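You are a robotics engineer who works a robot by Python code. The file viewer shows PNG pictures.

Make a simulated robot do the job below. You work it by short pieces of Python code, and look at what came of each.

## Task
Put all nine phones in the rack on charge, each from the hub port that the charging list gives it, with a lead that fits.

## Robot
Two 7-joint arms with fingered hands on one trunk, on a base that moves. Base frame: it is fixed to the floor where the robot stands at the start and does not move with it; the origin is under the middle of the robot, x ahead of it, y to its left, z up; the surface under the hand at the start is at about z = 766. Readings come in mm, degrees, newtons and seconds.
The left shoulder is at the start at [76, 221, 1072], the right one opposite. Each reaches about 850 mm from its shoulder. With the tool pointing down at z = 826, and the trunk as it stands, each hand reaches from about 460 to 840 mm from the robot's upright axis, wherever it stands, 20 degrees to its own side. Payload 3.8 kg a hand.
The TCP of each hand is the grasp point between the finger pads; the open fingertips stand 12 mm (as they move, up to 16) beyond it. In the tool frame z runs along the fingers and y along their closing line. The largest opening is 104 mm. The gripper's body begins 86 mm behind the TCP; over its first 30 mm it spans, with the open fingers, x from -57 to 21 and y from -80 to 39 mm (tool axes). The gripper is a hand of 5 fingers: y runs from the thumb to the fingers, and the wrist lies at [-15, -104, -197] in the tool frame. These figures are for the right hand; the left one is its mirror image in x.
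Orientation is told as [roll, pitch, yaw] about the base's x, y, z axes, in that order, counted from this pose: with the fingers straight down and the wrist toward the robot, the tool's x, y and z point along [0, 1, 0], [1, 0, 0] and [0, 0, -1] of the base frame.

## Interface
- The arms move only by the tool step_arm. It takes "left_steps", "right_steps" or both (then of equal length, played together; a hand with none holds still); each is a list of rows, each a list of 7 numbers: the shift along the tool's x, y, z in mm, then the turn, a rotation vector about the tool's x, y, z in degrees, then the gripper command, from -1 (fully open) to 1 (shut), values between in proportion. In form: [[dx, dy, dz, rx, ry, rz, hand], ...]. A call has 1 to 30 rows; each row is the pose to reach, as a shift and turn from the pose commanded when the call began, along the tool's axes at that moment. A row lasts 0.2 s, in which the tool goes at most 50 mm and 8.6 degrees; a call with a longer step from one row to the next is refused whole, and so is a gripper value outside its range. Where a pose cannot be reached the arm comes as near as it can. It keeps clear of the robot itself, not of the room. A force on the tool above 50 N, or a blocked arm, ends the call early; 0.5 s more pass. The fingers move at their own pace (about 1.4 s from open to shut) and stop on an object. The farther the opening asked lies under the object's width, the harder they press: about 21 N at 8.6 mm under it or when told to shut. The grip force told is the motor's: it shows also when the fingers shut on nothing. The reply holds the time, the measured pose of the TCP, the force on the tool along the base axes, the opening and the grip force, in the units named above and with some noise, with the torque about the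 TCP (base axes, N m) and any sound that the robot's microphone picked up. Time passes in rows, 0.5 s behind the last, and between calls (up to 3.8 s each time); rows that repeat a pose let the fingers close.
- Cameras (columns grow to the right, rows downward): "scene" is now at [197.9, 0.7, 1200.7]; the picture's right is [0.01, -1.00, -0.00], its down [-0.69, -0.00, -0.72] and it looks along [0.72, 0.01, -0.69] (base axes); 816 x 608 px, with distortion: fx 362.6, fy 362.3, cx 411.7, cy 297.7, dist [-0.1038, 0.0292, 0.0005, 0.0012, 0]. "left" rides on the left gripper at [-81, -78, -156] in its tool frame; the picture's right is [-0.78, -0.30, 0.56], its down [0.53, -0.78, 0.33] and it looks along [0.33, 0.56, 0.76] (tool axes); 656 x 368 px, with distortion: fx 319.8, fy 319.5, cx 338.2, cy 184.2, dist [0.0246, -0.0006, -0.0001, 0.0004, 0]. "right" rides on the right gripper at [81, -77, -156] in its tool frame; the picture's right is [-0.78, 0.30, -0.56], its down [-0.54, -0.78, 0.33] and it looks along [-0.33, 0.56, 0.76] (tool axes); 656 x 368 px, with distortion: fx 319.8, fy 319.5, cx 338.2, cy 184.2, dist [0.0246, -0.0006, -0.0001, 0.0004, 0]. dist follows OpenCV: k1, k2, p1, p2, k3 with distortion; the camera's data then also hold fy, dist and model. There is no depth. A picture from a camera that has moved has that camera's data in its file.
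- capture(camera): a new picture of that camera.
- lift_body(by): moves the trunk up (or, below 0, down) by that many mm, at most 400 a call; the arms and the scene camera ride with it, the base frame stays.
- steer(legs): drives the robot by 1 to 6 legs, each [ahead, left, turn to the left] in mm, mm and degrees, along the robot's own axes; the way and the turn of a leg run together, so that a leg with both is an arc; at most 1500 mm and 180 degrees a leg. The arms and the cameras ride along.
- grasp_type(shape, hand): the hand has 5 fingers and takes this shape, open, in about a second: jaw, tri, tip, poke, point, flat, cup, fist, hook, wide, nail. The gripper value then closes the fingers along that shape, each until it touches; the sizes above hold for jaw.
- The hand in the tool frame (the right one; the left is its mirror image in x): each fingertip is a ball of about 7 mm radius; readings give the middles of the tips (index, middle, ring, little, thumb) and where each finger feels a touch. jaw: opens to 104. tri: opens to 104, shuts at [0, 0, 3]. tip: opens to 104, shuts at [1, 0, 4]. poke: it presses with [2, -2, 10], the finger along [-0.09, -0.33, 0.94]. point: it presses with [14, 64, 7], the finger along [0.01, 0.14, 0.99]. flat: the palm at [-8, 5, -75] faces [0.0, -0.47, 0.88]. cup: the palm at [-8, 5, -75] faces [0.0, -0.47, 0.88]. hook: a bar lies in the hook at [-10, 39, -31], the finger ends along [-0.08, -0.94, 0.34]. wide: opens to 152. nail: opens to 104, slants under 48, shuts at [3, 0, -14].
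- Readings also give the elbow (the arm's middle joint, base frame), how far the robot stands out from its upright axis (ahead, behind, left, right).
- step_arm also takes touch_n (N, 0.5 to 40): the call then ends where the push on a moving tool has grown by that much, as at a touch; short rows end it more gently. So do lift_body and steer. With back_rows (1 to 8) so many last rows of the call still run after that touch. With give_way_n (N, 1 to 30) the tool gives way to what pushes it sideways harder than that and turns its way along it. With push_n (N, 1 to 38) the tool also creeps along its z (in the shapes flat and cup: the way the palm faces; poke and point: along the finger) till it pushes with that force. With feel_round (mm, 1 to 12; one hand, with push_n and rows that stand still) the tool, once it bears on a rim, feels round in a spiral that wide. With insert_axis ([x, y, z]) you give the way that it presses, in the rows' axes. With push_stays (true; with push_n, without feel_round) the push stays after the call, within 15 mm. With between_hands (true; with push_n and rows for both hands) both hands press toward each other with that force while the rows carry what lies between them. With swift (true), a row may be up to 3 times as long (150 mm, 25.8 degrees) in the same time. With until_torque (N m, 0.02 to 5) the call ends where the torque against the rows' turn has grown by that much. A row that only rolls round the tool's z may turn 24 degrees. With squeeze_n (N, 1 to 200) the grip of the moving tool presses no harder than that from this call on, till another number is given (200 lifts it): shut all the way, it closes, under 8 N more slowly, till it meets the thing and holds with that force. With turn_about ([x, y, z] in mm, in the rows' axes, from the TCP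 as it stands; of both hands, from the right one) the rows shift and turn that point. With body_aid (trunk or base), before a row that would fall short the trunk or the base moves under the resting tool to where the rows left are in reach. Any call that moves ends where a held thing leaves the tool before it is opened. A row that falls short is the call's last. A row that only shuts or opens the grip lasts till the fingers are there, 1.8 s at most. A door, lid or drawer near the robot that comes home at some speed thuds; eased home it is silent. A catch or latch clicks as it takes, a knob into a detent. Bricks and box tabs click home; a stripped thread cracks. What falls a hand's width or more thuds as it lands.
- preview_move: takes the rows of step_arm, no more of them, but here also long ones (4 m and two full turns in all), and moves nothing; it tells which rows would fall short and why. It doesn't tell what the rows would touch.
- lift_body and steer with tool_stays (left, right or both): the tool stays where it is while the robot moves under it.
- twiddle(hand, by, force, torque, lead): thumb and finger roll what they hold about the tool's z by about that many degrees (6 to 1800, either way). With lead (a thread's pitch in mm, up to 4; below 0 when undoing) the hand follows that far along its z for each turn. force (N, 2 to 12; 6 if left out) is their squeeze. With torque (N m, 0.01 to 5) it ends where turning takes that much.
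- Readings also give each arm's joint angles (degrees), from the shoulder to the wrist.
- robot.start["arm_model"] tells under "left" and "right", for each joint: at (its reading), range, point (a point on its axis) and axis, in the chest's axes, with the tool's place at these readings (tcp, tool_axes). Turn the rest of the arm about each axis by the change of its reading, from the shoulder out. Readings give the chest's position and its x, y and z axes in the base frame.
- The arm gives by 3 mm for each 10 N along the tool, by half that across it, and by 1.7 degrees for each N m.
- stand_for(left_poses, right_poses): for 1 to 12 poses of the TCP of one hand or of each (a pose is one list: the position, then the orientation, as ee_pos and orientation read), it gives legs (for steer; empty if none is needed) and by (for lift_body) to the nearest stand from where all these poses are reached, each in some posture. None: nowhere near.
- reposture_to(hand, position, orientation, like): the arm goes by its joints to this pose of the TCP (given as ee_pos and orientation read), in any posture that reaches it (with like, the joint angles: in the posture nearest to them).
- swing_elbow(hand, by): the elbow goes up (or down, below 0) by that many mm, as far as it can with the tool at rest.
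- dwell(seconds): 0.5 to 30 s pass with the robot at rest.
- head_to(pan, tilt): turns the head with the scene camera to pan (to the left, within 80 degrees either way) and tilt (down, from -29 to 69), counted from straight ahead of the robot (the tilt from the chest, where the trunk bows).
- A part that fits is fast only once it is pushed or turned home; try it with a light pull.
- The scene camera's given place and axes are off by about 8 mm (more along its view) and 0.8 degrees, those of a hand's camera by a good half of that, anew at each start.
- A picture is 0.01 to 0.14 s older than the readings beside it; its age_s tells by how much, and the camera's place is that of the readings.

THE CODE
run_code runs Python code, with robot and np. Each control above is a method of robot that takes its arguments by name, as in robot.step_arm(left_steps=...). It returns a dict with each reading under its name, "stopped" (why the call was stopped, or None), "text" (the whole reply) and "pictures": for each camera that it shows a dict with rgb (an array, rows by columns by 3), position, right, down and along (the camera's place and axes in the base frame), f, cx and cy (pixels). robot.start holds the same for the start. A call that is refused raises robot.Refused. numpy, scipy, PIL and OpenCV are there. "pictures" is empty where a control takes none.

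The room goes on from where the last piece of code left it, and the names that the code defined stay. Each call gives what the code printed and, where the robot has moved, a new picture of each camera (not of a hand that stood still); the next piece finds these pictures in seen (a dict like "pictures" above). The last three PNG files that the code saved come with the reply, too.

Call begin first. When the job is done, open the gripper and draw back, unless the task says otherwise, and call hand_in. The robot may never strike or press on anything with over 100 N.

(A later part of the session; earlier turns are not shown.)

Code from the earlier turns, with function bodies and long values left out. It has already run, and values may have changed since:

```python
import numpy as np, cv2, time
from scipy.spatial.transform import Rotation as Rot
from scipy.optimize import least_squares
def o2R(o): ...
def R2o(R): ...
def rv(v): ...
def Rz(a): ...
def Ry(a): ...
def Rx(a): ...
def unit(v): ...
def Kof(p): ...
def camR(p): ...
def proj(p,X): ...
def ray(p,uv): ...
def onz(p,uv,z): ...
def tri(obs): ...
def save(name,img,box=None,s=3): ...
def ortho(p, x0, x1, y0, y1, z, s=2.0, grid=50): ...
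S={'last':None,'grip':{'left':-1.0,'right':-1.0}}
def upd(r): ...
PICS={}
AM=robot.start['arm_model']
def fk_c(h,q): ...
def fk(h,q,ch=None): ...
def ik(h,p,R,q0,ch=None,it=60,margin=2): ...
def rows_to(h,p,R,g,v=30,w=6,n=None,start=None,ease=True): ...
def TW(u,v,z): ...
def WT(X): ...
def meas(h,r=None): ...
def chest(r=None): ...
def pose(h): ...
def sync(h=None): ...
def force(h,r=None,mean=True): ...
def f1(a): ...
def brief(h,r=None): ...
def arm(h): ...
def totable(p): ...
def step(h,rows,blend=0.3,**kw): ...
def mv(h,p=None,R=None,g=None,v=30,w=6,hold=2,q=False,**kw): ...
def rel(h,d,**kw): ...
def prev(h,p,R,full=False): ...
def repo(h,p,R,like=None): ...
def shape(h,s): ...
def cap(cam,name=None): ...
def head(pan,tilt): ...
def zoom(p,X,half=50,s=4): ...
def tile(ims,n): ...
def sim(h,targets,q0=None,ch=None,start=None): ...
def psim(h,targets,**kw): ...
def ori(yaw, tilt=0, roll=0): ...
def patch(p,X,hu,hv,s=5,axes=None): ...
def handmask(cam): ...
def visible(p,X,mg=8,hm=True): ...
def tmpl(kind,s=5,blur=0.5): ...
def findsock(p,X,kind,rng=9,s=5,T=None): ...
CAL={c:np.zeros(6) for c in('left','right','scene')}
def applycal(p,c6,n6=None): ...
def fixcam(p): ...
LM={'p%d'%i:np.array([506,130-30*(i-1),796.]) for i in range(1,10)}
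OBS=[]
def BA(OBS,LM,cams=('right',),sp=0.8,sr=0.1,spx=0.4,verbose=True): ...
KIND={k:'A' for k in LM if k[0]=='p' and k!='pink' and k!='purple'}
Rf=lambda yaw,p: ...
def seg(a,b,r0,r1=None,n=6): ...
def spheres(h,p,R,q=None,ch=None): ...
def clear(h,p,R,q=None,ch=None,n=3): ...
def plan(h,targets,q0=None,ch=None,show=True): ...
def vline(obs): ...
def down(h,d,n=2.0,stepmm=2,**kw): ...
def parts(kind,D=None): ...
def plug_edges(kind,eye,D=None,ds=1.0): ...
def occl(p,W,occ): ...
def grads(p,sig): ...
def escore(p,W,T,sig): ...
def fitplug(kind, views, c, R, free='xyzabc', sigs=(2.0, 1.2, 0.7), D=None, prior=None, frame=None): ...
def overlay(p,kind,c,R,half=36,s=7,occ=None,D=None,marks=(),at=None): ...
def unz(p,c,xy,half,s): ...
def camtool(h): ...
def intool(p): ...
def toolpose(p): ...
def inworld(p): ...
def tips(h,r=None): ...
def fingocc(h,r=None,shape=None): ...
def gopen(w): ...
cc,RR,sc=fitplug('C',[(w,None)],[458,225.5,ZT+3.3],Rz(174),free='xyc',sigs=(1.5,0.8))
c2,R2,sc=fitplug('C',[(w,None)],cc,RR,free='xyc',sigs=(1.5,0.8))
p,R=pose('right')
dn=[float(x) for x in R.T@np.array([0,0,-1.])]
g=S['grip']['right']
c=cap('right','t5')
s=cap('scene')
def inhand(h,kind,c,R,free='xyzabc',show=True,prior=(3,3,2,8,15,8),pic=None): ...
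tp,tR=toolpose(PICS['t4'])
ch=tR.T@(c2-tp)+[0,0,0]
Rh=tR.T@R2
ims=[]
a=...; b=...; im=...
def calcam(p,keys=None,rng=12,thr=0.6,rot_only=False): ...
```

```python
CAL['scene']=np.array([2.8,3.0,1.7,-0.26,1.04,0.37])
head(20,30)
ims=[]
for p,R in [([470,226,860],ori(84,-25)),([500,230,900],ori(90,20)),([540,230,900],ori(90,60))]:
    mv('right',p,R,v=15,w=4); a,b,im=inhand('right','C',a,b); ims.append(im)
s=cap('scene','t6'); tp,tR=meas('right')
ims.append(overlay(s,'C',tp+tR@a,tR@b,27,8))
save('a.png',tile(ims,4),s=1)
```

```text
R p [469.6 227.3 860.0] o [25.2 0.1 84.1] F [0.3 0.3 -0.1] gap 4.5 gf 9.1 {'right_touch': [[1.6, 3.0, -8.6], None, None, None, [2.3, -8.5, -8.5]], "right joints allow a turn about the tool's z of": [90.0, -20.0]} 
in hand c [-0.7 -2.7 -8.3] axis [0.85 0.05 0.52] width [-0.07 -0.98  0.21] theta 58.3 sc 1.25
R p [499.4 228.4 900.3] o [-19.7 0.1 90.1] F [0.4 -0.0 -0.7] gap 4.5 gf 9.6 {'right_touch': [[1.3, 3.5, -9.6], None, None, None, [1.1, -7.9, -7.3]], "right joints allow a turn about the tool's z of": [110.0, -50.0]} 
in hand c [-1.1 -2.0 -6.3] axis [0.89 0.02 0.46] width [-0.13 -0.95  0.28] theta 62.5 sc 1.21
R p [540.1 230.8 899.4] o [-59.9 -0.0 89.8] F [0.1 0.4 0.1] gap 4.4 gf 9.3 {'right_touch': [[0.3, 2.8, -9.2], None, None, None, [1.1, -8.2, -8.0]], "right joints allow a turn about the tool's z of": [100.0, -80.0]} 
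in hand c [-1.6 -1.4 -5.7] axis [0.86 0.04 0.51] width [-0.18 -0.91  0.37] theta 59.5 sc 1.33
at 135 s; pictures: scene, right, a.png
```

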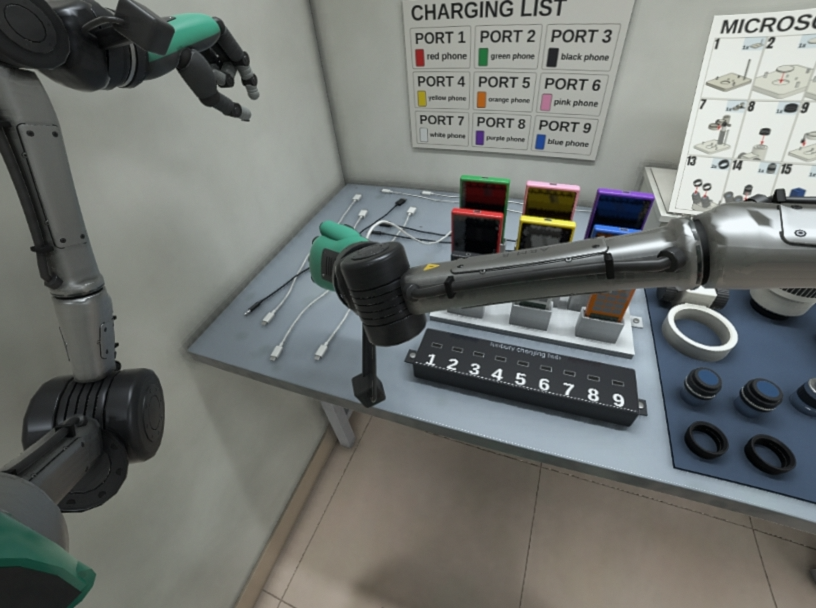

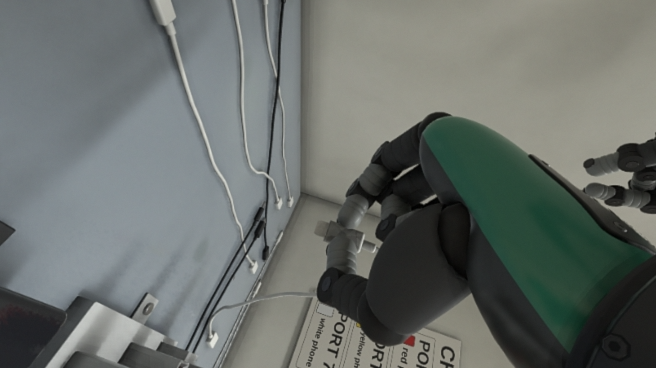

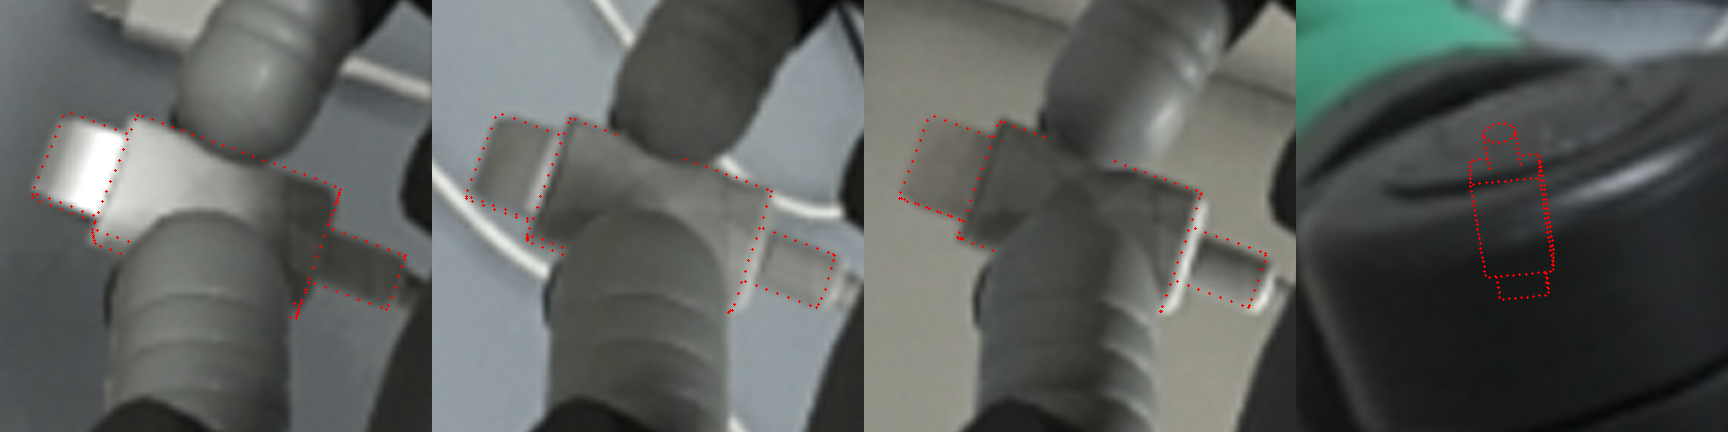

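```python
lib10 = r'''
def postures(h,p,R,ch=None,n=40,seed=0,show=True):
    rng=np.random.default_rng(seed); rg=np.array(AM[h]['range']); out=[]
    for i in range(n):
        q0=rg[:,0]+(rg[:,1]-rg[:,0])*(0.15+0.7*rng.random(7)); q0[0]=rng.uniform(10,120); q0[1]=rng.uniform(-10,70); q0[2]=rng.uniform(-90,60)
        q,e=ik(h,p,R,q0,ch,it=40)
        if e<1:
            mg=np.minimum(q-rg[:,0],rg[:,1]-q).min(); out.append((q,fk(h,q,ch)[2][3],mg,clear(h,p,R,q,ch,1)[0]))
    out.sort(key=lambda o:o[1][2])
    if show:
        last={}
        for q,el,mg,cl in out:
            b=q[5]>0
            if b in last and np.linalg.norm(el-last[b])<35: continue
            last[b]=el; print('  q',np.round(q).astype(int),'el',np.round(el).astype(int),'mg %.0f'%mg,cl)
    return out
def sg(h): return 1 if h=='right' else -1
def gori(h,yaw,th):
    # tool orientation for a plug that points straight down, th degrees from tool z toward the index side
    return o2R([0,0,yaw])@Ry(-sg(h)*th)
'''
open('lib10.py','w').write(lib10); exec(lib10)
print(gori('left',0,40).T@[0,0,-1], gori('right',0,40).T@[0,0,-1])
for nm,h,p,R in [('L dangle',"left",[580,320,880],gori('left',0,40)),('L hub1',"left",[508,126,808],gori('left',0,35)),('L hub9',"left",[505,-113,808],gori('left',0,35)),('R hub1',"right",[508,126,808],gori('right',0,35)),('R hub9',"right",[505,-113,808],gori('right',0,35)),('R green',"right",[718,104,962],gori('right',0,35)),('L purple',"left",[716,-96,962],gori('left',0,35)),('R dangle',"right",[580,240,880],gori('right',0,40))]:
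    print(nm); postures(h,p,R,n=25)
```

```text
[-0.64  0.    0.77] [0.64 0.   0.77]
L dangle
  q [ 40 -18   8 111 135  83 141] el [230 133 834] mg 5 (99, 'cam', 'black')
  q [ 41 -20   9 112 -46 -83 -40] el [230 127 836] mg 3 (99, 'cam', 'black')
  q [  52   40  -32  112    5 -103   10] el [245 395 902] mg 12 (57, 'elbow', 'wallL')
  q [  64   49  -48  112   16 -101   22] el [250 428 952] mg 14 (24, 'elbow', 'wallL')
  q [ 78  55 -65 112  25 -98  31] el [254 445 998] mg 17 (7, 'elbow', 'wallL')
  q [ 120   55 -114  112 -137   85 -132] el [ 262  445 1112] mg 27 (7, 'elbow', 'wallL')
  q [-41 133  43 111  52 -76  57] el [ 266  420 1175] mg 14 (32, 'elbow', 'wallL')
  q [-30 145  27 112  60 -65  65] el [ 268  377 1229] mg 2 (75, 'elbow', 'wallL')
L hub1
  q [ 20 -20 -24 114 -56 -91 -10] el [137 109 804] mg 3 (14, 'index', 'hub')
  q [ 20 -21 -24 113 123  91 170] el [136 107 805] mg 2 (14, 'index', 'hub')
  q [  36    6  -39  114  -31 -111   10] el [212 233 808] mg 4 (14, 'index', 'hub')
  q [  37    6  -40  113  150  111 -169] el [214 235 809] mg 3 (14, 'index', 'hub')
  q [  82   31  -84  113   25 -113   58] el [326 345 973] mg 2 (14, 'index', 'hub')
  q [  93   31  -95  113   34 -109   66] el [ 339  346 1017] mg 6 (14, 'index', 'hub')
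  q [ 114   26 -115  113   50  -97   79] el [ 350  325 1104] mg 18 (14, 'index', 'hub')
  q [ 121   22 -123  113 -124   91  -96] el [ 350  308 1138] mg 24 (14, 'index', 'hub')
L hub9
  q [  86  -16  -88   67   28 -113   63] el [337 109 990] mg 2 (14, 'index', 'hub')
  q [  97  -17  -99   67   45 -108   70] el [ 346  107 1031] mg 6 (14, 'index', 'hub')
  q [ 109  -20 -112   68   64  -98   77] el [ 341   93 1084] mg 3 (14, 'index', 'hub')
  q [ 111  -21 -114   67 -114   97 -103] el [ 340   90 1089] mg 2 (14, 'index', 'hub')
R hub1
  q [  80  -21  -81   62   16 -113   56] el [321 -92 969] mg 2 (14, 'index', 'hub')
  q [  93  -20  -95   62   39 -108   66] el [ 336  -93 1018] mg 3 (14, 'index', 'hub')
  q [  99  -21 -102   62 -132  105 -110] el [ 338  -90 1040] mg 2 (14, 'index', 'hub')
R hub9
  q [ 21 -19 -27 112 -56 -93  -8] el [ 139 -112  804] mg 4 (14, 'index', 'hub')
  q [  35    2  -39  112  -34 -110    9] el [ 207 -215  806] mg 5 (14, 'index', 'hub')
  q [  37    4  -40  112  148  111 -169] el [ 212 -222  808] mg 3 (14, 'index', 'hub')
  q [  86   28  -88  112   28 -113   62] el [ 335 -335  987] mg 2 (14, 'index', 'hub')
  q [  99   28 -100  112   39 -107   71] el [ 347 -331 1040] mg 8 (14, 'index', 'hub')
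  q [ 115   22 -117  112   53  -97   81] el [ 353 -309 1112] mg 18 (14, 'index', 'hub')
  q [ 122   19 -123  112 -122   91  -95] el [ 352 -293 1142] mg 24 (14, 'index', 'hub')
R green
L purple
R dangle
at 135 s; pictures: none, as the robot has not moved
```

```python
for p,R in [([500,230,900],ori(90,20)),([470,232,850],ori(88,-25)),([458,232,775],ori(88,-25))]:
    mv('right',p,R,v=15,w=4,q=True)
down('right',26,1.5,1.5)
mv('right',g=0.55,squeeze_n=200,hold=4,q=True)
rel('right',[0,0,40],v=10,q=True); cap('right','t7')
mv('right',[480,200,900],ori(88,-10),q=True)
mv('right',[480,-100,1020],ori(45,0),q=True); arm('right')
head(0,30)
r=upd(robot.lift_body(by=120)); sync(); print(r['chest position'],r['chest axes'],r['trunk travel left (down, up)'],r['stands out']); brief('left'); brief('right'); arm('left'); arm('right')
```

```text
R p [459.4 233.1 756.4] o [25.1 0.0 88.3] F [0.2 0.3 0.1] gap 3.8 gf 11.2 {'right_touch': [[3.6, 2.9, -9.4], None, None, None, [2.5, -8.4, -8.0]], "right joints allow a turn about the tool's z of": [90.0, -10.0], 'stopped in row 16 (right hand)': "the force on the tool changed by as much as was asked; the commanded pose now lies on the row's line, as far along as the tool got"} STOP stopped in row 16 (right hand): the force on the tool changed by as much as was asked; the commanded pose now lies on the row's line, as far along as the tool got
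   right q [125.0, 57.8, -88.8, 117.7, 98.5, -66.5, 18.4] elbow [240.4 -453.6 1140.5] chest [36.2 0.4 1082.7]
[-4.7, 1.8, 1204.8] [[0.9638, -0.2521, -0.0868], [0.2531, 0.9675, -0.0001], [0.084, -0.0219, 0.9962]] [-277.0, 180.0] [602.0, 356.0, 489.0, 500.0]
L p [578.6 379.4 1217.9] o [-0.4 -34.6 0.1] F [-0.1 -0.7 -0.1] gap 16.4 gf 0.0  
R p [479.1 -100.9 1138.8] o [-0.0 -0.1 44.8] F [0.5 -0.2 -0.5] gap 23.5 gf 0.0  
   left q [43.3, 41.6, 8.5, 110.3, 40.2, -77.5, 7.8] elbow [192.0 417.6 1051.1] chest [-5.0 0.6 1204.8]
   right q [85.2, 48.1, -55.4, 110.2, 83.6, -81.8, 14.1] elbow [246.7 -422.6 1180.1] chest [-5.0 0.6 1204.8]
at 157 s; pictures: scene, right, left
```

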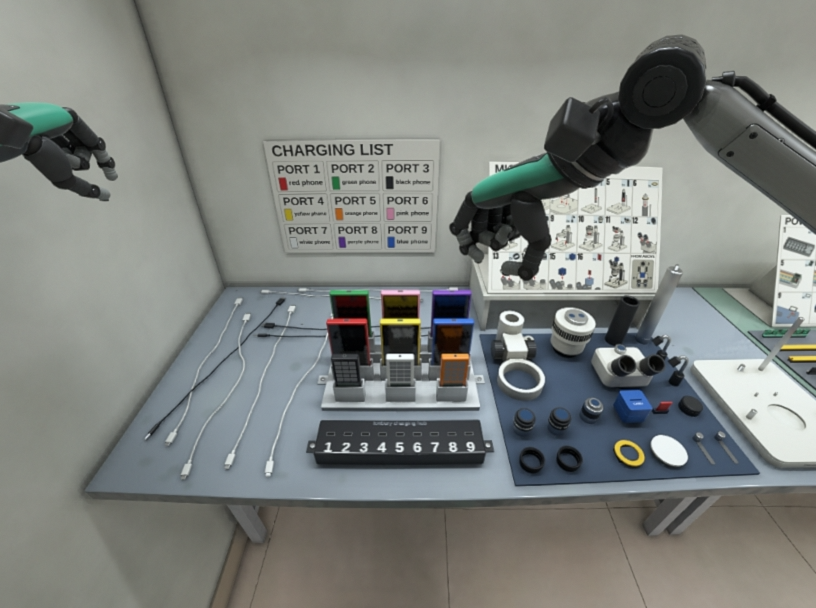

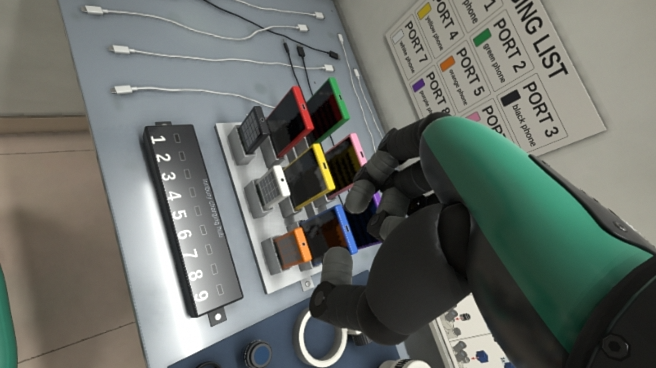

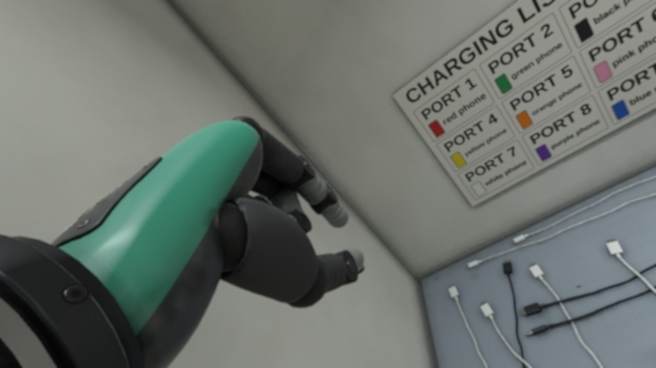

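```python
cp,cR=chest()
def stand(du=0,dv=0,yaw=0): return (Rz(yaw)@cp+[du,dv,0],Rz(yaw)@cR)
def lori(yaw,t=0): return o2R([0,0,yaw])@Ry(-t)   # t>0: left hand leans toward its +x (curled) side
print(lori(90,20)[:,2])
for du in [0,80]:
  print('du',du)
  for nm,h,p,R in [('L pick W1',"left",[455,233,754],lori(90,10)),('L pick W3',"left",[450,375,754],lori(90,10)),('R hub1',"right",[508,126,808],gori('right',0,-25)),('R hub9',"right",[505,-113,808],gori('right',0,-25)),('R green',"right",[718,104,962],gori('right',0,-25)),('R dangle',"right",[580,270,860],gori('right',0,-25))]:
    print(nm); postures(h,p,R,ch=stand(du),n=16)
```

```text
[ 0.34 -0.   -0.94]
du 0
L pick W1
  q [  10    0  -15   96  -37 -100  101] el [ 90 214 913] mg 15 (-8, 'index', 'table')
  q [  8 -10  -7  96 -47 -94  95] el [ 80 168 917] mg 13 (-8, 'index', 'table')
  q [  8 -16  -2  96 127  89 -89] el [ 78 139 923] mg 7 (-8, 'index', 'table')
  q [  8 -18  -1  96 -55 -88  90] el [ 77 133 925] mg 5 (-8, 'index', 'table')
  q [  22   24  -39   96   -7 -109  124] el [139 322 946] mg 6 (-8, 'index', 'table')
  q [  35   34  -57   96   11 -109  138] el [177 362 986] mg 6 (-8, 'index', 'table')
  q [  58   40  -87   96   34 -102  155] el [ 232  385 1057] mg 13 (-8, 'index', 'table')
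  q [ 101   21 -145   96 -108   72   -3] el [ 316  308 1207] mg 2 (-8, 'index', 'table')
L pick W3
  q [  8  -1   9  99 -37 -86  82] el [ 77 220 911] mg 22 (-8, 'index', 'table')
  q [  7   7   3  99 -30 -90  88] el [ 74 259 913] mg 25 (-8, 'index', 'table')
  q [   9   -9   15   99  137   81 -103] el [ 85 183 915] mg 14 (-8, 'index', 'table')
  q [  12  -17   22   99  131   76 -109] el [ 97 147 924] mg 6 (-8, 'index', 'table')
  q [ 16  43 -31  99   6 -97 121] el [105 409 987] mg 18 (-8, 'index', 'table')
  q [ 27  52 -47  99  17 -95 131] el [ 128  437 1025] mg 20 (-8, 'index', 'table')
  q [ 51  59 -78  99  30 -89 143] el [ 166  456 1083] mg 26 (-8, 'index', 'table')
  q [ 100   47 -143   99 -125   70  -16] el [ 250  421 1197] mg 4 (-8, 'index', 'table')
R hub1
  q [ 18 -14 -29  85  -6 -59  38] el [ 122 -136  935] mg 9 (15, 'index', 'hub')
  q [ 24  -6 -38  85  -1 -60  49] el [ 148 -174  935] mg 17 (15, 'index', 'hub')
  q [ 31   2 -48  85   5 -60  60] el [ 179 -209  946] mg 25 (15, 'index', 'hub')
  q [ 44  11 -65  85  14 -57  76] el [ 227 -249  982] mg 34 (15, 'index', 'hub')
  q [  52   13  -75   85 -162   55  -95] el [ 251 -261 1008] mg 2 (15, 'index', 'hub')
  q [ 52  14 -75  85  18 -55  85] el [ 252 -262 1009] mg 37 (15, 'index', 'hub')
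  q [  88    9 -120   85 -148   41  -56] el [ 322 -240 1151] mg 16 (15, 'index', 'hub')
  q [  89    8 -121   85   32  -41  125] el [ 323 -238 1156] mg 26 (15, 'index', 'hub')
  q [ 105   -6 -143   85   32  -30  154] el [ 322 -172 1228] mg 4 (15, 'index', 'hub')
R hub9
  q [  9 -13   7 104  14 -72  -3] el [  81 -157  919] mg 10 (13, 'curl', 'mic1')
  q [ 11  19 -15 104  28 -61  27] el [  91 -308  927] mg 40 (13, 'curl', 'mic1')
  q [  13   24  -20  104 -150   59 -148] el [  97 -331  937] mg 14 (13, 'curl', 'mic1')
  q [  24   41  -39  104 -145   49 -130] el [ 131 -399  989] mg 19 (13, 'curl', 'mic1')
  q [ 27  43 -43 104  36 -48  53] el [ 137 -407 1000] mg 40 (13, 'curl', 'mic1')
  q [ 36  49 -56 104  36 -43  62] el [ 156 -425 1031] mg 40 (13, 'curl', 'mic1')
  q [ 54  54 -78 104  35 -37  75] el [ 185 -439 1077] mg 40 (13, 'curl', 'mic1')
  q [  76   53 -105  104 -149   30  -86] el [ 217 -439 1131] mg 15 (13, 'curl', 'mic1')
  q [ 107   38 -145  104    5  -22  145] el [ 273 -389 1226] mg 2 (13, 'curl', 'mic1')
R green
R dangle
du 80
L pick W1
  q [  -6    0  -15  112  -42 -100  100] el [ 90 212 909] mg 15 (-8, 'index', 'table')
  q [ -8 -10 -10 112 -50 -93  94] el [ 80 164 916] mg 13 (-8, 'index', 'table')
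  q [ -9 -17  -6 112 125  88 -90] el [ 78 132 924] mg 6 (-8, 'index', 'table')
  q [ -9 -18  -6 112 -55 -88  90] el [ 77 130 925] mg 5 (-8, 'index', 'table')
  q [   9   29  -38  112  -10 -113  128] el [158 345 939] mg 2 (-8, 'index', 'table')
  q [  26   41  -58  112   10 -113  145] el [214 394 985] mg 2 (-8, 'index', 'table')
  q [  45   46  -80  112   26 -109  159] el [ 263  412 1034] mg 6 (-8, 'index', 'table')
  q [ 100   26 -145  112 -116   78    9] el [ 386  334 1202] mg 2 (-8, 'index', 'table')
L pick W3
  q [ -7  -6  12 114 -37 -83  79] el [ 82 197 911] mg 17 (-8, 'index', 'table')
  q [ -9   2   7 114 -32 -88  85] el [ 75 237 911] mg 25 (-8, 'index', 'table')
  q [ -6 -12  15 114 -41 -80  74] el [ 89 169 914] mg 11 (-8, 'index', 'table')
  q [ -9  14   1 114 -24 -93  94] el [ 73 291 919] mg 22 (-8, 'index', 'table')
  q [  -4  -18   19  114  136   76 -110] el [ 99 142 920] mg 5 (-8, 'index', 'table')
  q [  0  51 -26 114   7 -98 128] el [ 126  441 1007] mg 17 (-8, 'index', 'table')
  q [ 13  61 -43 114  16 -96 139] el [ 158  468 1048] mg 19 (-16, 'elbow', 'wallL')
  q [ 33  68 -68 114  24 -92 148] el [ 191  481 1087] mg 23 (-29, 'elbow', 'wallL')
  q [  99   58 -144  114 -137   77   -9] el [ 286  460 1189] mg 3 (-8, 'elbow', 'wallL')
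R hub1
  q [ 12  -1 -43 101  -7 -64  54] el [ 171 -195  915] mg 22 (15, 'index', 'hub')
  q [ 19   5 -50 101  -3 -65  63] el [ 202 -225  921] mg 28 (15, 'index', 'hub')
  q [ -2 -21 -28 101 -17 -60  30] el [ 106 -103  933] mg 2 (15, 'index', 'hub')
  q [ 36  16 -68 101   5 -65  83] el [ 273 -273  961] mg 39 (15, 'index', 'hub')
  q [ 48  19 -80 101  10 -63  94] el [ 312 -287  995] mg 42 (15, 'index', 'hub')
  q [  70   18 -103  101 -162   59  -65] el [ 371 -285 1075] mg 2 (15, 'index', 'hub')
  q [  76   16 -109  101   20  -57  122] el [ 384 -277 1101] mg 38 (15, 'index', 'hub')
  q [  89   10 -123  101 -156   52  -44] el [ 403 -248 1158] mg 8 (15, 'index', 'hub')
  q [  99    3 -132  101   25  -48  148] el [ 407 -216 1201] mg 15 (15, 'index', 'hub')
R hub9
  q [  -6   16  -10  120 -156   63 -156] el [  89 -296  919] mg 8 (13, 'curl', 'mic1')
  q [ -7 -21   8 120  13 -74 -10] el [  88 -120  927] mg 2 (13, 'curl', 'mic1')
  q [ -4  25 -15 120  26 -60  33] el [ 101 -338  933] mg 24 (13, 'curl', 'mic1')
  q [   8   46  -33  120 -153   50 -124] el [ 148 -421  990] mg 11 (13, 'curl', 'mic1')
  q [ 12  50 -38 120  27 -48  61] el [ 160 -433 1005] mg 24 (13, 'curl', 'mic1')
  q [ 26  58 -55 120  25 -44  74] el [ 192 -457 1046] mg 24 (13, 'curl', 'mic1')
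  q [ 49  63 -81 120  21 -39  89] el [ 227 -468 1090] mg 24 (13, 'curl', 'mic1')
  q [  65   63  -98  120 -162   37  -81] el [ 248 -468 1118] mg 2 (13, 'curl', 'mic1')
  q [ 104   49 -144  120    1  -33  139] el [ 319 -430 1212] mg 3 (13, 'curl', 'mic1')
R green
  q [ 53 -12 -25  66  11 -70  39] el [ 341 -146 1031] mg 11 (22, 'index', 'green')
  q [ 58  -4 -39  66  23 -67  48] el [ 360 -184 1046] mg 19 (22, 'index', 'green')
  q [ 67   4 -56  66  36 -62  58] el [ 380 -218 1077] mg 27 (22, 'index', 'green')
  q [  69    6  -60   66 -141   61 -119] el [ 384 -224 1086] mg 23 (22, 'index', 'green')
  q [ 78   9 -74  66  49 -55  68] el [ 396 -240 1121] mg 32 (22, 'index', 'green')
  q [  83   10  -84   66 -125   51 -108] el [ 401 -245 1146] mg 33 (22, 'index', 'green')
  q [  99    8 -109   66 -107   38  -99] el [ 407 -237 1214] mg 31 (22, 'index', 'green')
R dangle
  q [ 41 -21 -52  63  -3 -62  68] el [ 286  -95 1000] mg 2 (58, 'palm', 'red')
  q [ 52 -15 -66  63   9 -61  80] el [ 322 -118 1022] mg 8 (58, 'palm', 'red')
  q [  60  -12  -78   63 -161   59  -91] el [ 347 -130 1048] mg 3 (58, 'palm', 'red')
  q [  73  -12  -94   63 -148   55  -80] el [ 372 -134 1093] mg 11 (58, 'palm', 'red')
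  q [  94  -18 -122   63   54  -42  119] el [ 384 -107 1180] mg 5 (58, 'palm', 'red')
  q [  98  -21 -128   63 -121   38  -57] el [ 379  -95 1198] mg 2 (58, 'palm', 'red')
at 157 s; pictures: none, as the robot has not moved
```

```python
r=upd(robot.steer(legs=[[100,0,0]],touch_n=8)); sync(); print(r['stopped'],r['robot x, y, heading']); arm('left'); arm('right')
cp,cR=chest()
def Rgrip(th,flip=1):
    # plug axes (columns a,w,n) in the right tool frame, thickness grip, cable leaving on the index side
    a=np.array([-np.sin(np.radians(th)),0,np.cos(np.radians(th))]); n=np.array([0,flip,0.]); return np.c_[a,np.cross(n,a),n]
def Lgrip(t):
    a=np.array([np.cos(np.radians(t)),0,-np.sin(np.radians(t))]); w=np.array([0,1.,0]); return np.c_[a,w,np.cross(a,w)]
def mutual(pl,Rl,ql,pr,Rr,qr,skip=('index','thumb')):
    A=spheres('left',pl,Rl,ql); B=spheres('right',pr,Rr,qr); best=(1e9,)
    for ka,a in A.items():
        for kb,b in B.items():
            if ka in skip and kb in skip: continue
            d=(np.linalg.norm(a[:,None,:3]-b[None,:,:3],axis=2)-a[:,None,3]-b[None,:,3]).min()
            if d<best[0]: best=(round(float(d)),ka,kb)
    return best
def margin(h,q): rg=np.array(AM[h]['range']); return np.minimum(q-rg[:,0],rg[:,1]-q).min()
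qL0,_=ik('left',[470,280,900],lori(90,10),[5,10,-15,100,-25,-100,100]); qR0,_=ik('right',[508,60,900],gori('right',0,-25),[40,18,-65,101,8,-63,80])
print(qL0,qR0)
res=[]; c=np.array([520,170,1020.])
t0=time.time()
for yaw in [-60,-30,0,30,60,90]:
  for pit in [-60,-30,0,30]:
    for rol in [-60,-30,0,30]:
      Rl=o2R([0,0,yaw])@Ry(pit)@Rx(-rol); Pw=Rl@Lgrip(10); pl=c-Rl@[0,0,-10]
      ql,e=ik('left',pl,Rl,qL0,it=40)
      if e>1 or margin('left',ql)<10 or fk('left',ql)[2][3][1]>420: continue
      for flip in(1,-1):
        Rr=Pw@Rgrip(25,flip).T; pr=c-Pw[:,0]*8-Rr@[0,0,3]
        qr,e=ik('right',pr,Rr,qR0,it=40)
        if e>1 or margin('right',qr)<10: continue
        cl=min(clear('left',pl,Rl,ql,n=1)[0],clear('right',pr,Rr,qr,n=1)[0])
        res.append((np.degrees(Rot.from_matrix(Rr.T@gori('right',0,-25)).magnitude()),yaw,pit,rol,flip,np.round(ql).astype(int),np.round(qr).astype(int),cl,mutual(pl,Rl,ql,pr,Rr,qr),Pw[:,0]))
res.sort(key=lambda x:x[0]); print(time.time()-t0,len(res))
for x in res[:22]: print('%.0f'%x[0],*x[1:])
```

```text
None [98.2, -24.7, -14.6]
   left q [43.5, 41.6, 8.5, 110.3, 40.2, -77.6, 7.8] elbow [295.9 418.4 1052.5] chest [97.7 0.8 1205.6]
   right q [85.4, 48.1, -55.4, 110.1, 83.7, -81.9, 14.2] elbow [348.3 -422.7 1181.7] chest [97.7 0.8 1205.6]
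[   0.78   -6.27   -6.94  132.09  -49.64 -112.97   72.85] [ 37.88  27.95 -61.48 123.06  15.14 -77.05  80.44]
1.4530415534973145 4
69 60 -30 30 1 [   6    2  -38  132  -71 -101   81] [ 51   1 -38  80  77 -89  80] (85, 'palm', 'red') (24, 'thumb', 'curl') [-0.85  0.39 -0.36]
91 -60 -30 30 -1 [ 13  23  13 114  90 -88 -20] [ 50  33 -72 114 -15  -3  54] (108, 'elbow', 'wallL') (22, 'curl', 'index') [ 0.76  0.54 -0.36]
97 0 -60 0 -1 [  9  -8  26 130  56 -99  20] [ 62  13 -60  74 127 -63 -55] (111, 'wrist', 'pink') (22, 'curl', 'index') [ 0.    0.64 -0.77]
98 -30 -60 30 -1 [ -1   5  23 126  76 -78   9] [ 68  20 -68  87 121 -51 -55] (126, 'wrist', 'wallL') (22, 'curl', 'index') [ 0.24  0.58 -0.78]
at 160 s; pictures: scene, right, left
```

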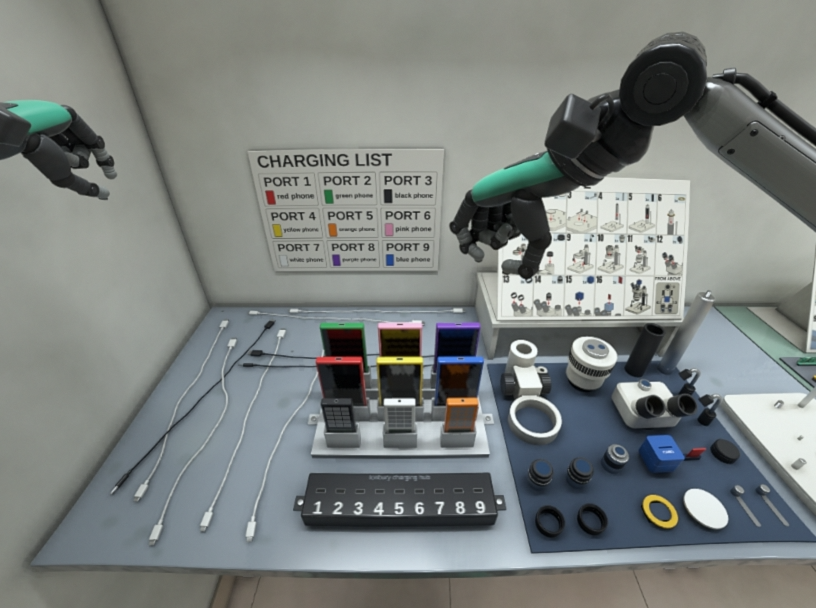

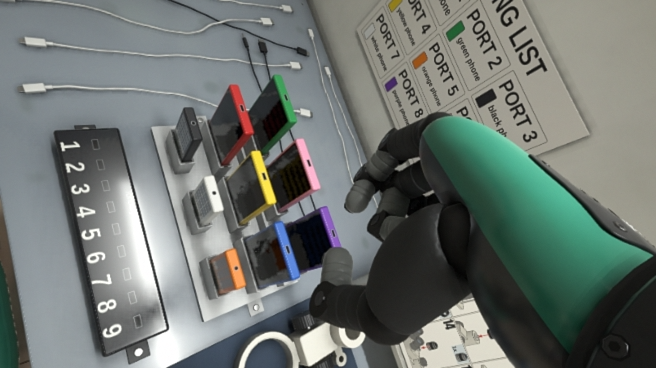

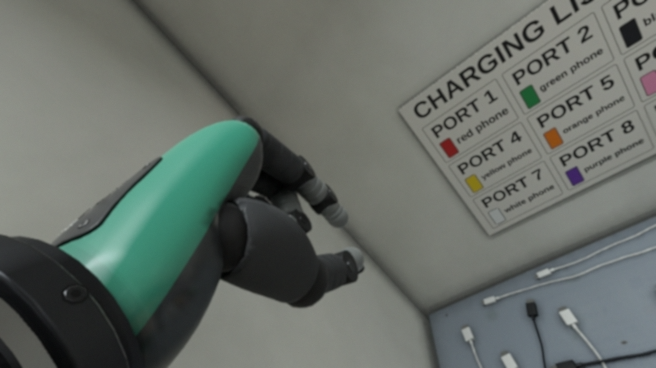

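```python
rng=np.random.default_rng(1); res=[]; t0=time.time()
qLs=np.array([10,10,10,115,30,-90,30.]); qRs=np.array([50,15,-55,95,40,-70,50.])
for i in range(5000):
    c=np.array([rng.uniform(500,620),rng.uniform(100,290),rng.uniform(950,1100)]); yaw,pit,rol=rng.uniform(-70,80),rng.uniform(-90,0),rng.uniform(-10,70)
    Rl=o2R([0,0,yaw])@Ry(pit)@Rx(-rol); Pw=Rl@Lgrip(15); pl=c-Rl@[0,0,-10]
    ql,e=ik('left',pl,Rl,qLs,it=20)
    if e>1 or margin('left',ql)<12 or fk('left',ql)[2][3][1]>400: continue
    for flip in(1,-1):
        Rr=Pw@Rgrip(25,flip).T; pr=c-Pw[:,0]*8-Rr@[0,0,3]
        ang=np.degrees(Rot.from_matrix(Rr.T@gori('right',0,-25)).magnitude())
        if ang>100: continue
        qr,e=ik('right',pr,Rr,qRs,it=20)
        if e>1 or margin('right',qr)<12: continue
        cl=min(clear('left',pl,Rl,ql,n=1)[0],clear('right',pr,Rr,qr,n=1)[0])
        res.append((ang,np.round(c),round(yaw),round(pit),round(rol),flip,np.round(ql).astype(int),np.round(qr).astype(int),cl,mutual(pl,Rl,ql,pr,Rr,qr),Pw[:,0]))
    if time.time()-t0>60: break
res.sort(key=lambda x:x[0]); print(i,len(res))
for x in res[:60:3]: print('%.0f'%x[0],*x[1:])
```

```text
4999 604
40 [537. 172. 976.] 10 -59 67 1 [ -28   -9  -15  127 -110  -28  150] [ 37   8 -46 108  35 -73  90] (82, 'index', 'red') (25, 'thumb', 'curl') [-0.34  0.53 -0.78]
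52 [ 612.  181. 1007.] -9 -57 63 1 [-12 -10   3 126  28 -15  22] [ 41  -1 -44 101  16 -77 110] (78, 'curl', 'red') (25, 'thumb', 'curl') [-0.13  0.65 -0.74]
56 [591. 131. 997.] -20 -61 64 1 [-15  -5  -2 126  44 -15  14] [ 36   3 -46 111   7 -87 118] (82, 'index', 'red') (25, 'thumb', 'curl') [-0.03  0.61 -0.79]
57 [605. 195. 959.] -19 -63 61 1 [-13   2   7 118  74 -18  -5] [ 37  -7 -50  96   0 -82 121] (44, 'index', 'red') (25, 'thumb', 'curl') [-0.04  0.6  -0.8 ]
59 [ 620.  161. 1073.] -13 -53 61 1 [ -4 -10   3 132  23 -31  25] [ 45  -2 -41 105  16 -85 117] (117, 'elbow', 'mic1') (25, 'thumb', 'curl') [-0.07  0.71 -0.7 ]
60 [596. 199. 967.] -4 -59 47 1 [-13  -5  10 125  46 -28  14] [ 38  -6 -47  97   9 -82 121] (48, 'index', 'red') (25, 'thumb', 'curl') [-0.15  0.66 -0.73]
62 [596. 167. 970.] -24 -59 62 1 [-13   2   6 120  75 -22  -9] [ 32  -4 -49 104  -4 -83 124] (59, 'index', 'red') (25, 'thumb', 'curl') [ 0.04  0.64 -0.77]
63 [609. 121. 977.] -65 -76 32 -1 [  35    4   15   69   83 -102   -5] [ 54  22 -54  91  81 -45 -15] (14, 'curl', 'red') (24, 'curl', 'index') [ 0.35  0.31 -0.88]
64 [560. 106. 980.] -20 -68 53 1 [-19  -9   1 128  57 -31   7] [  34    1  -49  115    0 -102  127] (84, 'curl', 'black') (25, 'thumb', 'curl') [-0.01  0.55 -0.83]
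64 [613. 156. 953.] -53 -78 21 -1 [  35    8   17   64   83 -102   -7] [ 55  15 -55  81  85 -46 -21] (23, 'curl', 'red') (24, 'curl', 'index') [ 0.29  0.34 -0.89]
66 [570. 218. 976.] -10 -58 46 1 [-15  -4  17 128  61 -38   4] [ 35 -10 -51  99   0 -86 129] (78, 'index', 'red') (25, 'thumb', 'curl') [-0.07  0.69 -0.72]
67 [592. 194. 956.] -8 -58 43 1 [-11  -3  13 123  56 -36   6] [ 35  -8 -48  98   3 -85 128] (48, 'index', 'red') (25, 'thumb', 'curl') [-0.08  0.69 -0.72]
68 [592. 205. 953.] -6 -42 54 1 [-17   3   5 124  37 -14  10] [ 25  -3 -42 100  12 -59 114] (31, 'index', 'red') (25, 'thumb', 'curl') [-0.12  0.84 -0.53]
69 [ 598.  159. 1026.] -63 -85 39 -1 [  30    2   24   84   84 -102   12] [ 63   9 -50  78  85 -63 -15] (70, 'curl', 'red') (24, 'curl', 'index') [ 0.18  0.28 -0.94]
69 [601. 152. 995.] -20 -40 64 1 [-13   8  -2 124  46  -9   3] [ 21   1 -40 111   3 -60 117] (60, 'index', 'red') (25, 'thumb', 'curl') [ 0.05  0.84 -0.53]
69 [ 606.  137. 1029.] 47 -34 31 1 [  8 -10 -28 123 -64 -79  77] [ 56   1 -32  68  74 -88  78] (57, 'palm', 'green') (25, 'thumb', 'curl') [-0.77  0.53 -0.36]
70 [ 591.  176. 1005.] 59 -33 30 1 [  6 -11 -25 121 -71 -83  83] [ 64  -8 -35  48  77 -89  64] (33, 'palm', 'red') (25, 'thumb', 'curl') [-0.86  0.37 -0.34]
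71 [ 584.  246. 1009.] 5 -27 66 1 [-18 -10   6 130  -3  -4  23] [ 29  -4 -39  90  45 -42  83] (48, 'palm', 'red') (25, 'thumb', 'curl') [-0.31  0.89 -0.34]
71 [586. 134. 980.] -2 -63 31 1 [ -9  -9   8 128  42 -47  19] [  39   -3  -44  105    9 -100  130] (72, 'index', 'red') (25, 'thumb', 'curl') [-0.11  0.65 -0.76]
72 [615. 176. 991.] 29 -45 16 1 [  1  -6  -1 132  -6 -62  50] [ 49  -5 -36  83  42 -88 113] (42, 'index', 'red') (25, 'thumb', 'curl') [-0.48  0.71 -0.51]
at 160 s; pictures: none, as the robot has not moved
```

```python
RL=Ry(-35)@o2R([0,0,0])
path=[([640,300,1100],RL),([620,200,1040],Ry(-15)@o2R([0,0,0])),([560,200,940],Rz(20)@Ry(-10)@o2R([0,0,0])),([540,230,880],lori(60,15)),([480,240,860],lori(90,15)),([455,233,754],lori(90,15))]
plan('left',path)
path2=[([540,-150,1080],gori('right',20,-25)),([520,-200,1040],gori('right',0,-25))]
plan('right',path2)
```

```text
[640.0 300.0 1100.0] q [ 17  33   9 130  25 -69  15] e0/0 el [217 382 970] elbow-wallL:39 upper-wallL:77 fore-wallL:80
[620.0 200.0 1040.0] q [ 29  27 -13 127  17 -93  26] e0/0 el [273 349 975] elbow-wallL:74 upper-wallL:112 fore-wallL:115
[560.0 200.0 940.0] q [ 13  25 -21 132  -6 -97  45] e0/0 el [205 337 941] index-red:96 index-black:101 elbow-wallL:105
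[540.0 230.0 880.0] q [   4   13  -15  128  -21 -100   75] e0/0 el [159 281 916] thumb-rack:95 thumb-black:99 index-black:101
[480.0 240.0 860.0] q [  -2    4  -18  127  -41 -113   94] e0/0 el [132 235 909] thumb-hub:91 index-table:98 thumb-rack:98
[455.0 233.0 754.0] q [-12   5 -19 117 -40 -98 108] e0/0 el [ 81 240 915] index-table:-8 thumb-table:-6 curl-table:13
[540.0 -150.0 1080.0] q [ 66  72 -50 124  91 -62  36] e0/0 el [ 241 -492 1167] index-blue:181 index-purple:191 curl-blue:193
[520.0 -200.0 1040.0] q [ 60  90 -52 136  76 -50  60] e0/0 el [ 167 -512 1203] index-mic2:171 index-blue:172 index-orange:185
at 160 s; pictures: none, as the robot has not moved
```

```python
shape('right','tip'); S['grip']['right']=0.3
for p,R in [([600,-150,1080],gori('right',20,-25)),([600,-160,1060],gori('right',0,-25))]: mv('right',p,R,q=True)
arm('right')
path=[([640,300,1100],RL),([620,200,1040],Ry(-15)@o2R([0,0,0])),([640,120,1020],Rz(-20)@Ry(-10)@o2R([0,0,0])),([560,170,940],Rz(-10)@Ry(-10)@o2R([0,0,0])),([550,200,900],Rz(20)@Ry(-10)@o2R([0,0,0])),([540,230,880],lori(55,15))]
ok,w,q=plan('left',path)
if ok and w>30:
  for i,(p,R) in enumerate(path):
    r=mv('left',p,R,hold=3,q=True)
    if r['err'][0]>6: break
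    cap('left','l%d'%i)
  arm('left')
  save('a.png',tile([PICS['l%d'%i]['rgb'] for i in range(1,5)],2),s=1)
```

```text
right q [66.6, 66.3, -52.7, 119.9, 70.6, -63.5, 59.1] elbow [265.1 -479.5 1152.5] chest [96.6 0.3 1205.9]
[640.0 300.0 1100.0] q [ 17  33   9 130  25 -69  15] e0/0 el [217 382 970] elbow-wallL:39 upper-wallL:77 fore-wallL:80
[620.0 200.0 1040.0] q [ 29  27 -12 127  17 -92  25] e0/0 el [272 348 975] elbow-wallL:75 upper-wallL:113 fore-wallL:116
[640.0 120.0 1020.0] q [ 37  22 -20 116  29 -88  13] e0/0 el [306 323 986] index-green:89 index-red:105 thumb-red:107
[560.0 170.0 940.0] q [ 10  31 -13 133  19 -81  22] e0/0 el [189 364 952] index-red:67 index-black:75 index-green:86
[550.0 200.0 900.0] q [  5  23 -20 131 -11 -89  44] e0/0 el [167 325 930] index-black:72 index-red:76 curl-red:93
[540.0 230.0 880.0] q [  1  10 -11 129 -20 -96  67] e0/0 el [148 268 913] index-black:88 thumb-rack:96 thumb-black:97
   left q [2.0, 12.8, -12.1, 129.0, -18.2, -97.0, 69.2] elbow [150.7 279.0 915.6] chest [96.6 0.2 1205.6]
at 174 s; pictures: scene, right, left, a.png
```

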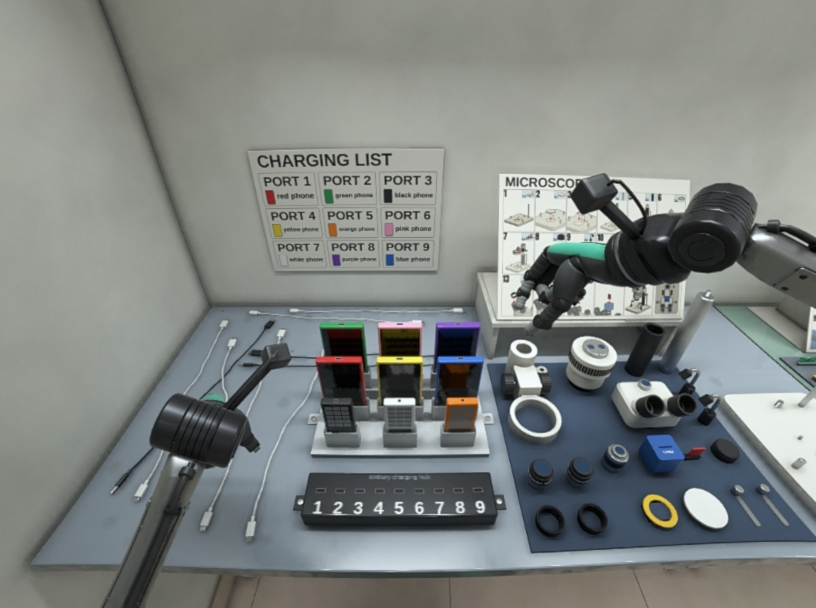

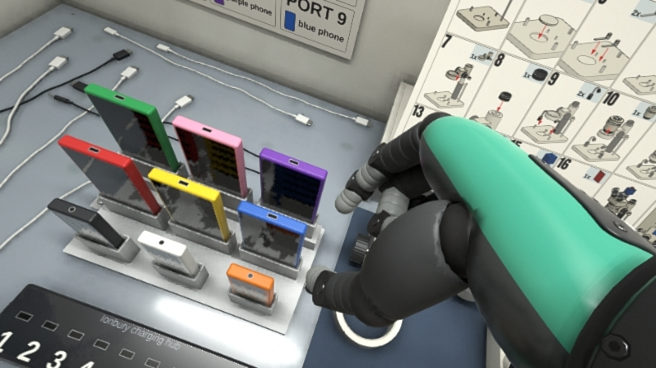

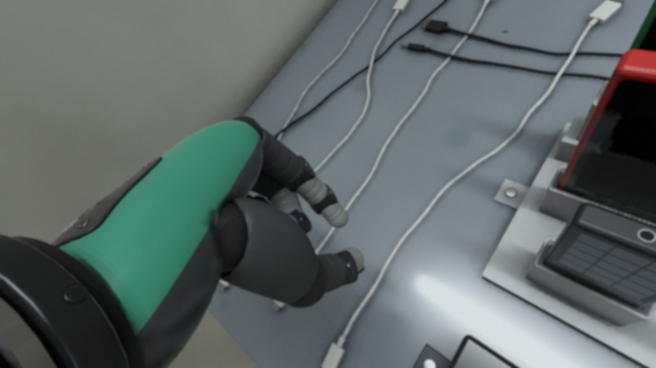

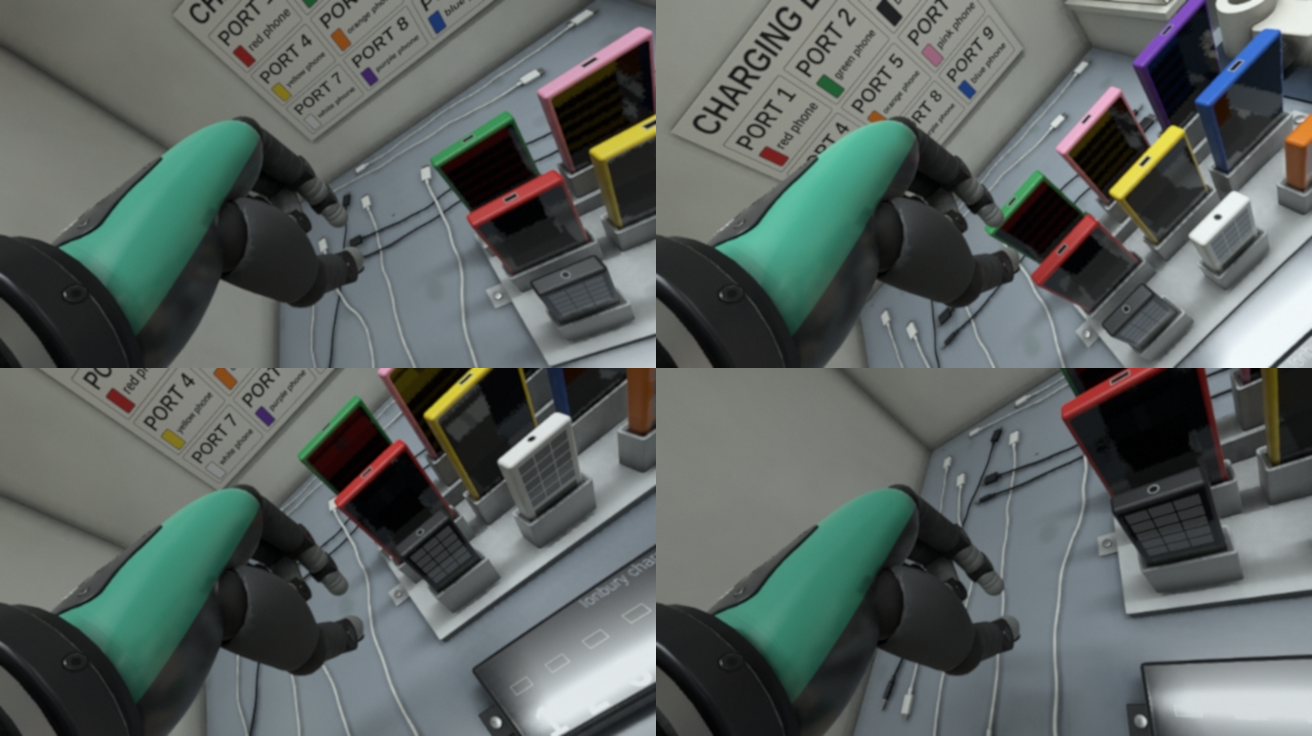

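```python
c=cap('right','r_after'); x,obs=calcam(c,rng=6); print('right now',x,'cal',CAL['right'],len(obs))
x,obs=calcam(PICS['l3']); print(x,[(o[0],round(o[2],2)) for o in obs])
CAL['left']=x
OBSL=[]
for n in ['l1','l2','l3','l4','l5','start_left']:
    q=applycal(PICS[n],CAL['left']); row=[]
    for k in LM:
        if visible(q,LM[k],10) and q['position'][2]-LM[k][2]>60:
            Y,sc=findsock(q,LM[k],KIND[k],rng=4,T=tmpl(KIND[k],5,blur=0.8))
            if sc>0.7 and np.linalg.norm(Y-LM[k])<4: OBSL.append((n,k,proj(q,Y))); row.append(k)
    print(n,row)
OBSR=[o for o in OBS if PICS[o[0]]['cam']=='right']
C,N,X,E=BA(OBSR+OBSL,LM,cams=('right','left'),verbose=False); print(C)
for n in N:
    if PICS[n]['cam']=='left': print(n,N[n],np.sqrt((E[n]**2).mean()))
print(np.array([X[k]-LM[k] for k in X]).round(1).T)
```

```text
right now [-0.6   4.15  1.36 -0.18  0.32  0.04] cal [-0.86  4.45  1.39 -0.19  0.34 -0.04] 13
[ 2.73  3.53 -5.15 -0.02 -0.13  0.21] [('p1', 0.92), ('p2', 0.91), ('p3', 0.91), ('red', 0.89), ('green', 0.94), ('white', 0.99)]
l1 ['red', 'green', 'pink']
l2 ['red', 'yellow', 'pink', 'blue', 'purple', 'white']
l3 ['p1', 'p2', 'p3', 'red', 'green', 'yellow', 'white']
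l4 []
l5 []
start_left []
{'right': array([-0.97,  4.21,  1.68, -0.24,  0.34,  0.03]), 'left': array([ 1.02,  3.77, -4.18,  0.02, -0.04,  0.34])}
l1 [-0.64  0.16 -0.14  0.01  0.04 -0.  ] 0.08756688491539849
l2 [ 1.08  0.4   0.31  0.03 -0.08  0.02] 0.07152283231074828
l3 [-0.49 -0.84 -0.23 -0.06  0.03 -0.02] 0.0679452208074552
[[ 0.1  0.2 -0.   0.2  0.2  0.1  0.1  0.1  0.  -0.  -0.  -0.1  0.2 -0.1  0.2  0.   0.1]
 [ 0.1 -0.1  0.2  0.4  0.4  0.3  0.3  0.3  0.3  0.3  0.3  0.3  0.  -0.   0.   0.1  0.1]
 [-0.4 -0.2 -0.3 -0.2 -0.2 -0.2 -0.3 -0.3 -0.3 -0.3 -0.3 -0.3 -0.4 -0.2 -0.2 -0.1 -0.2]]
at 174 s; pictures: none, as the robot has not moved
```

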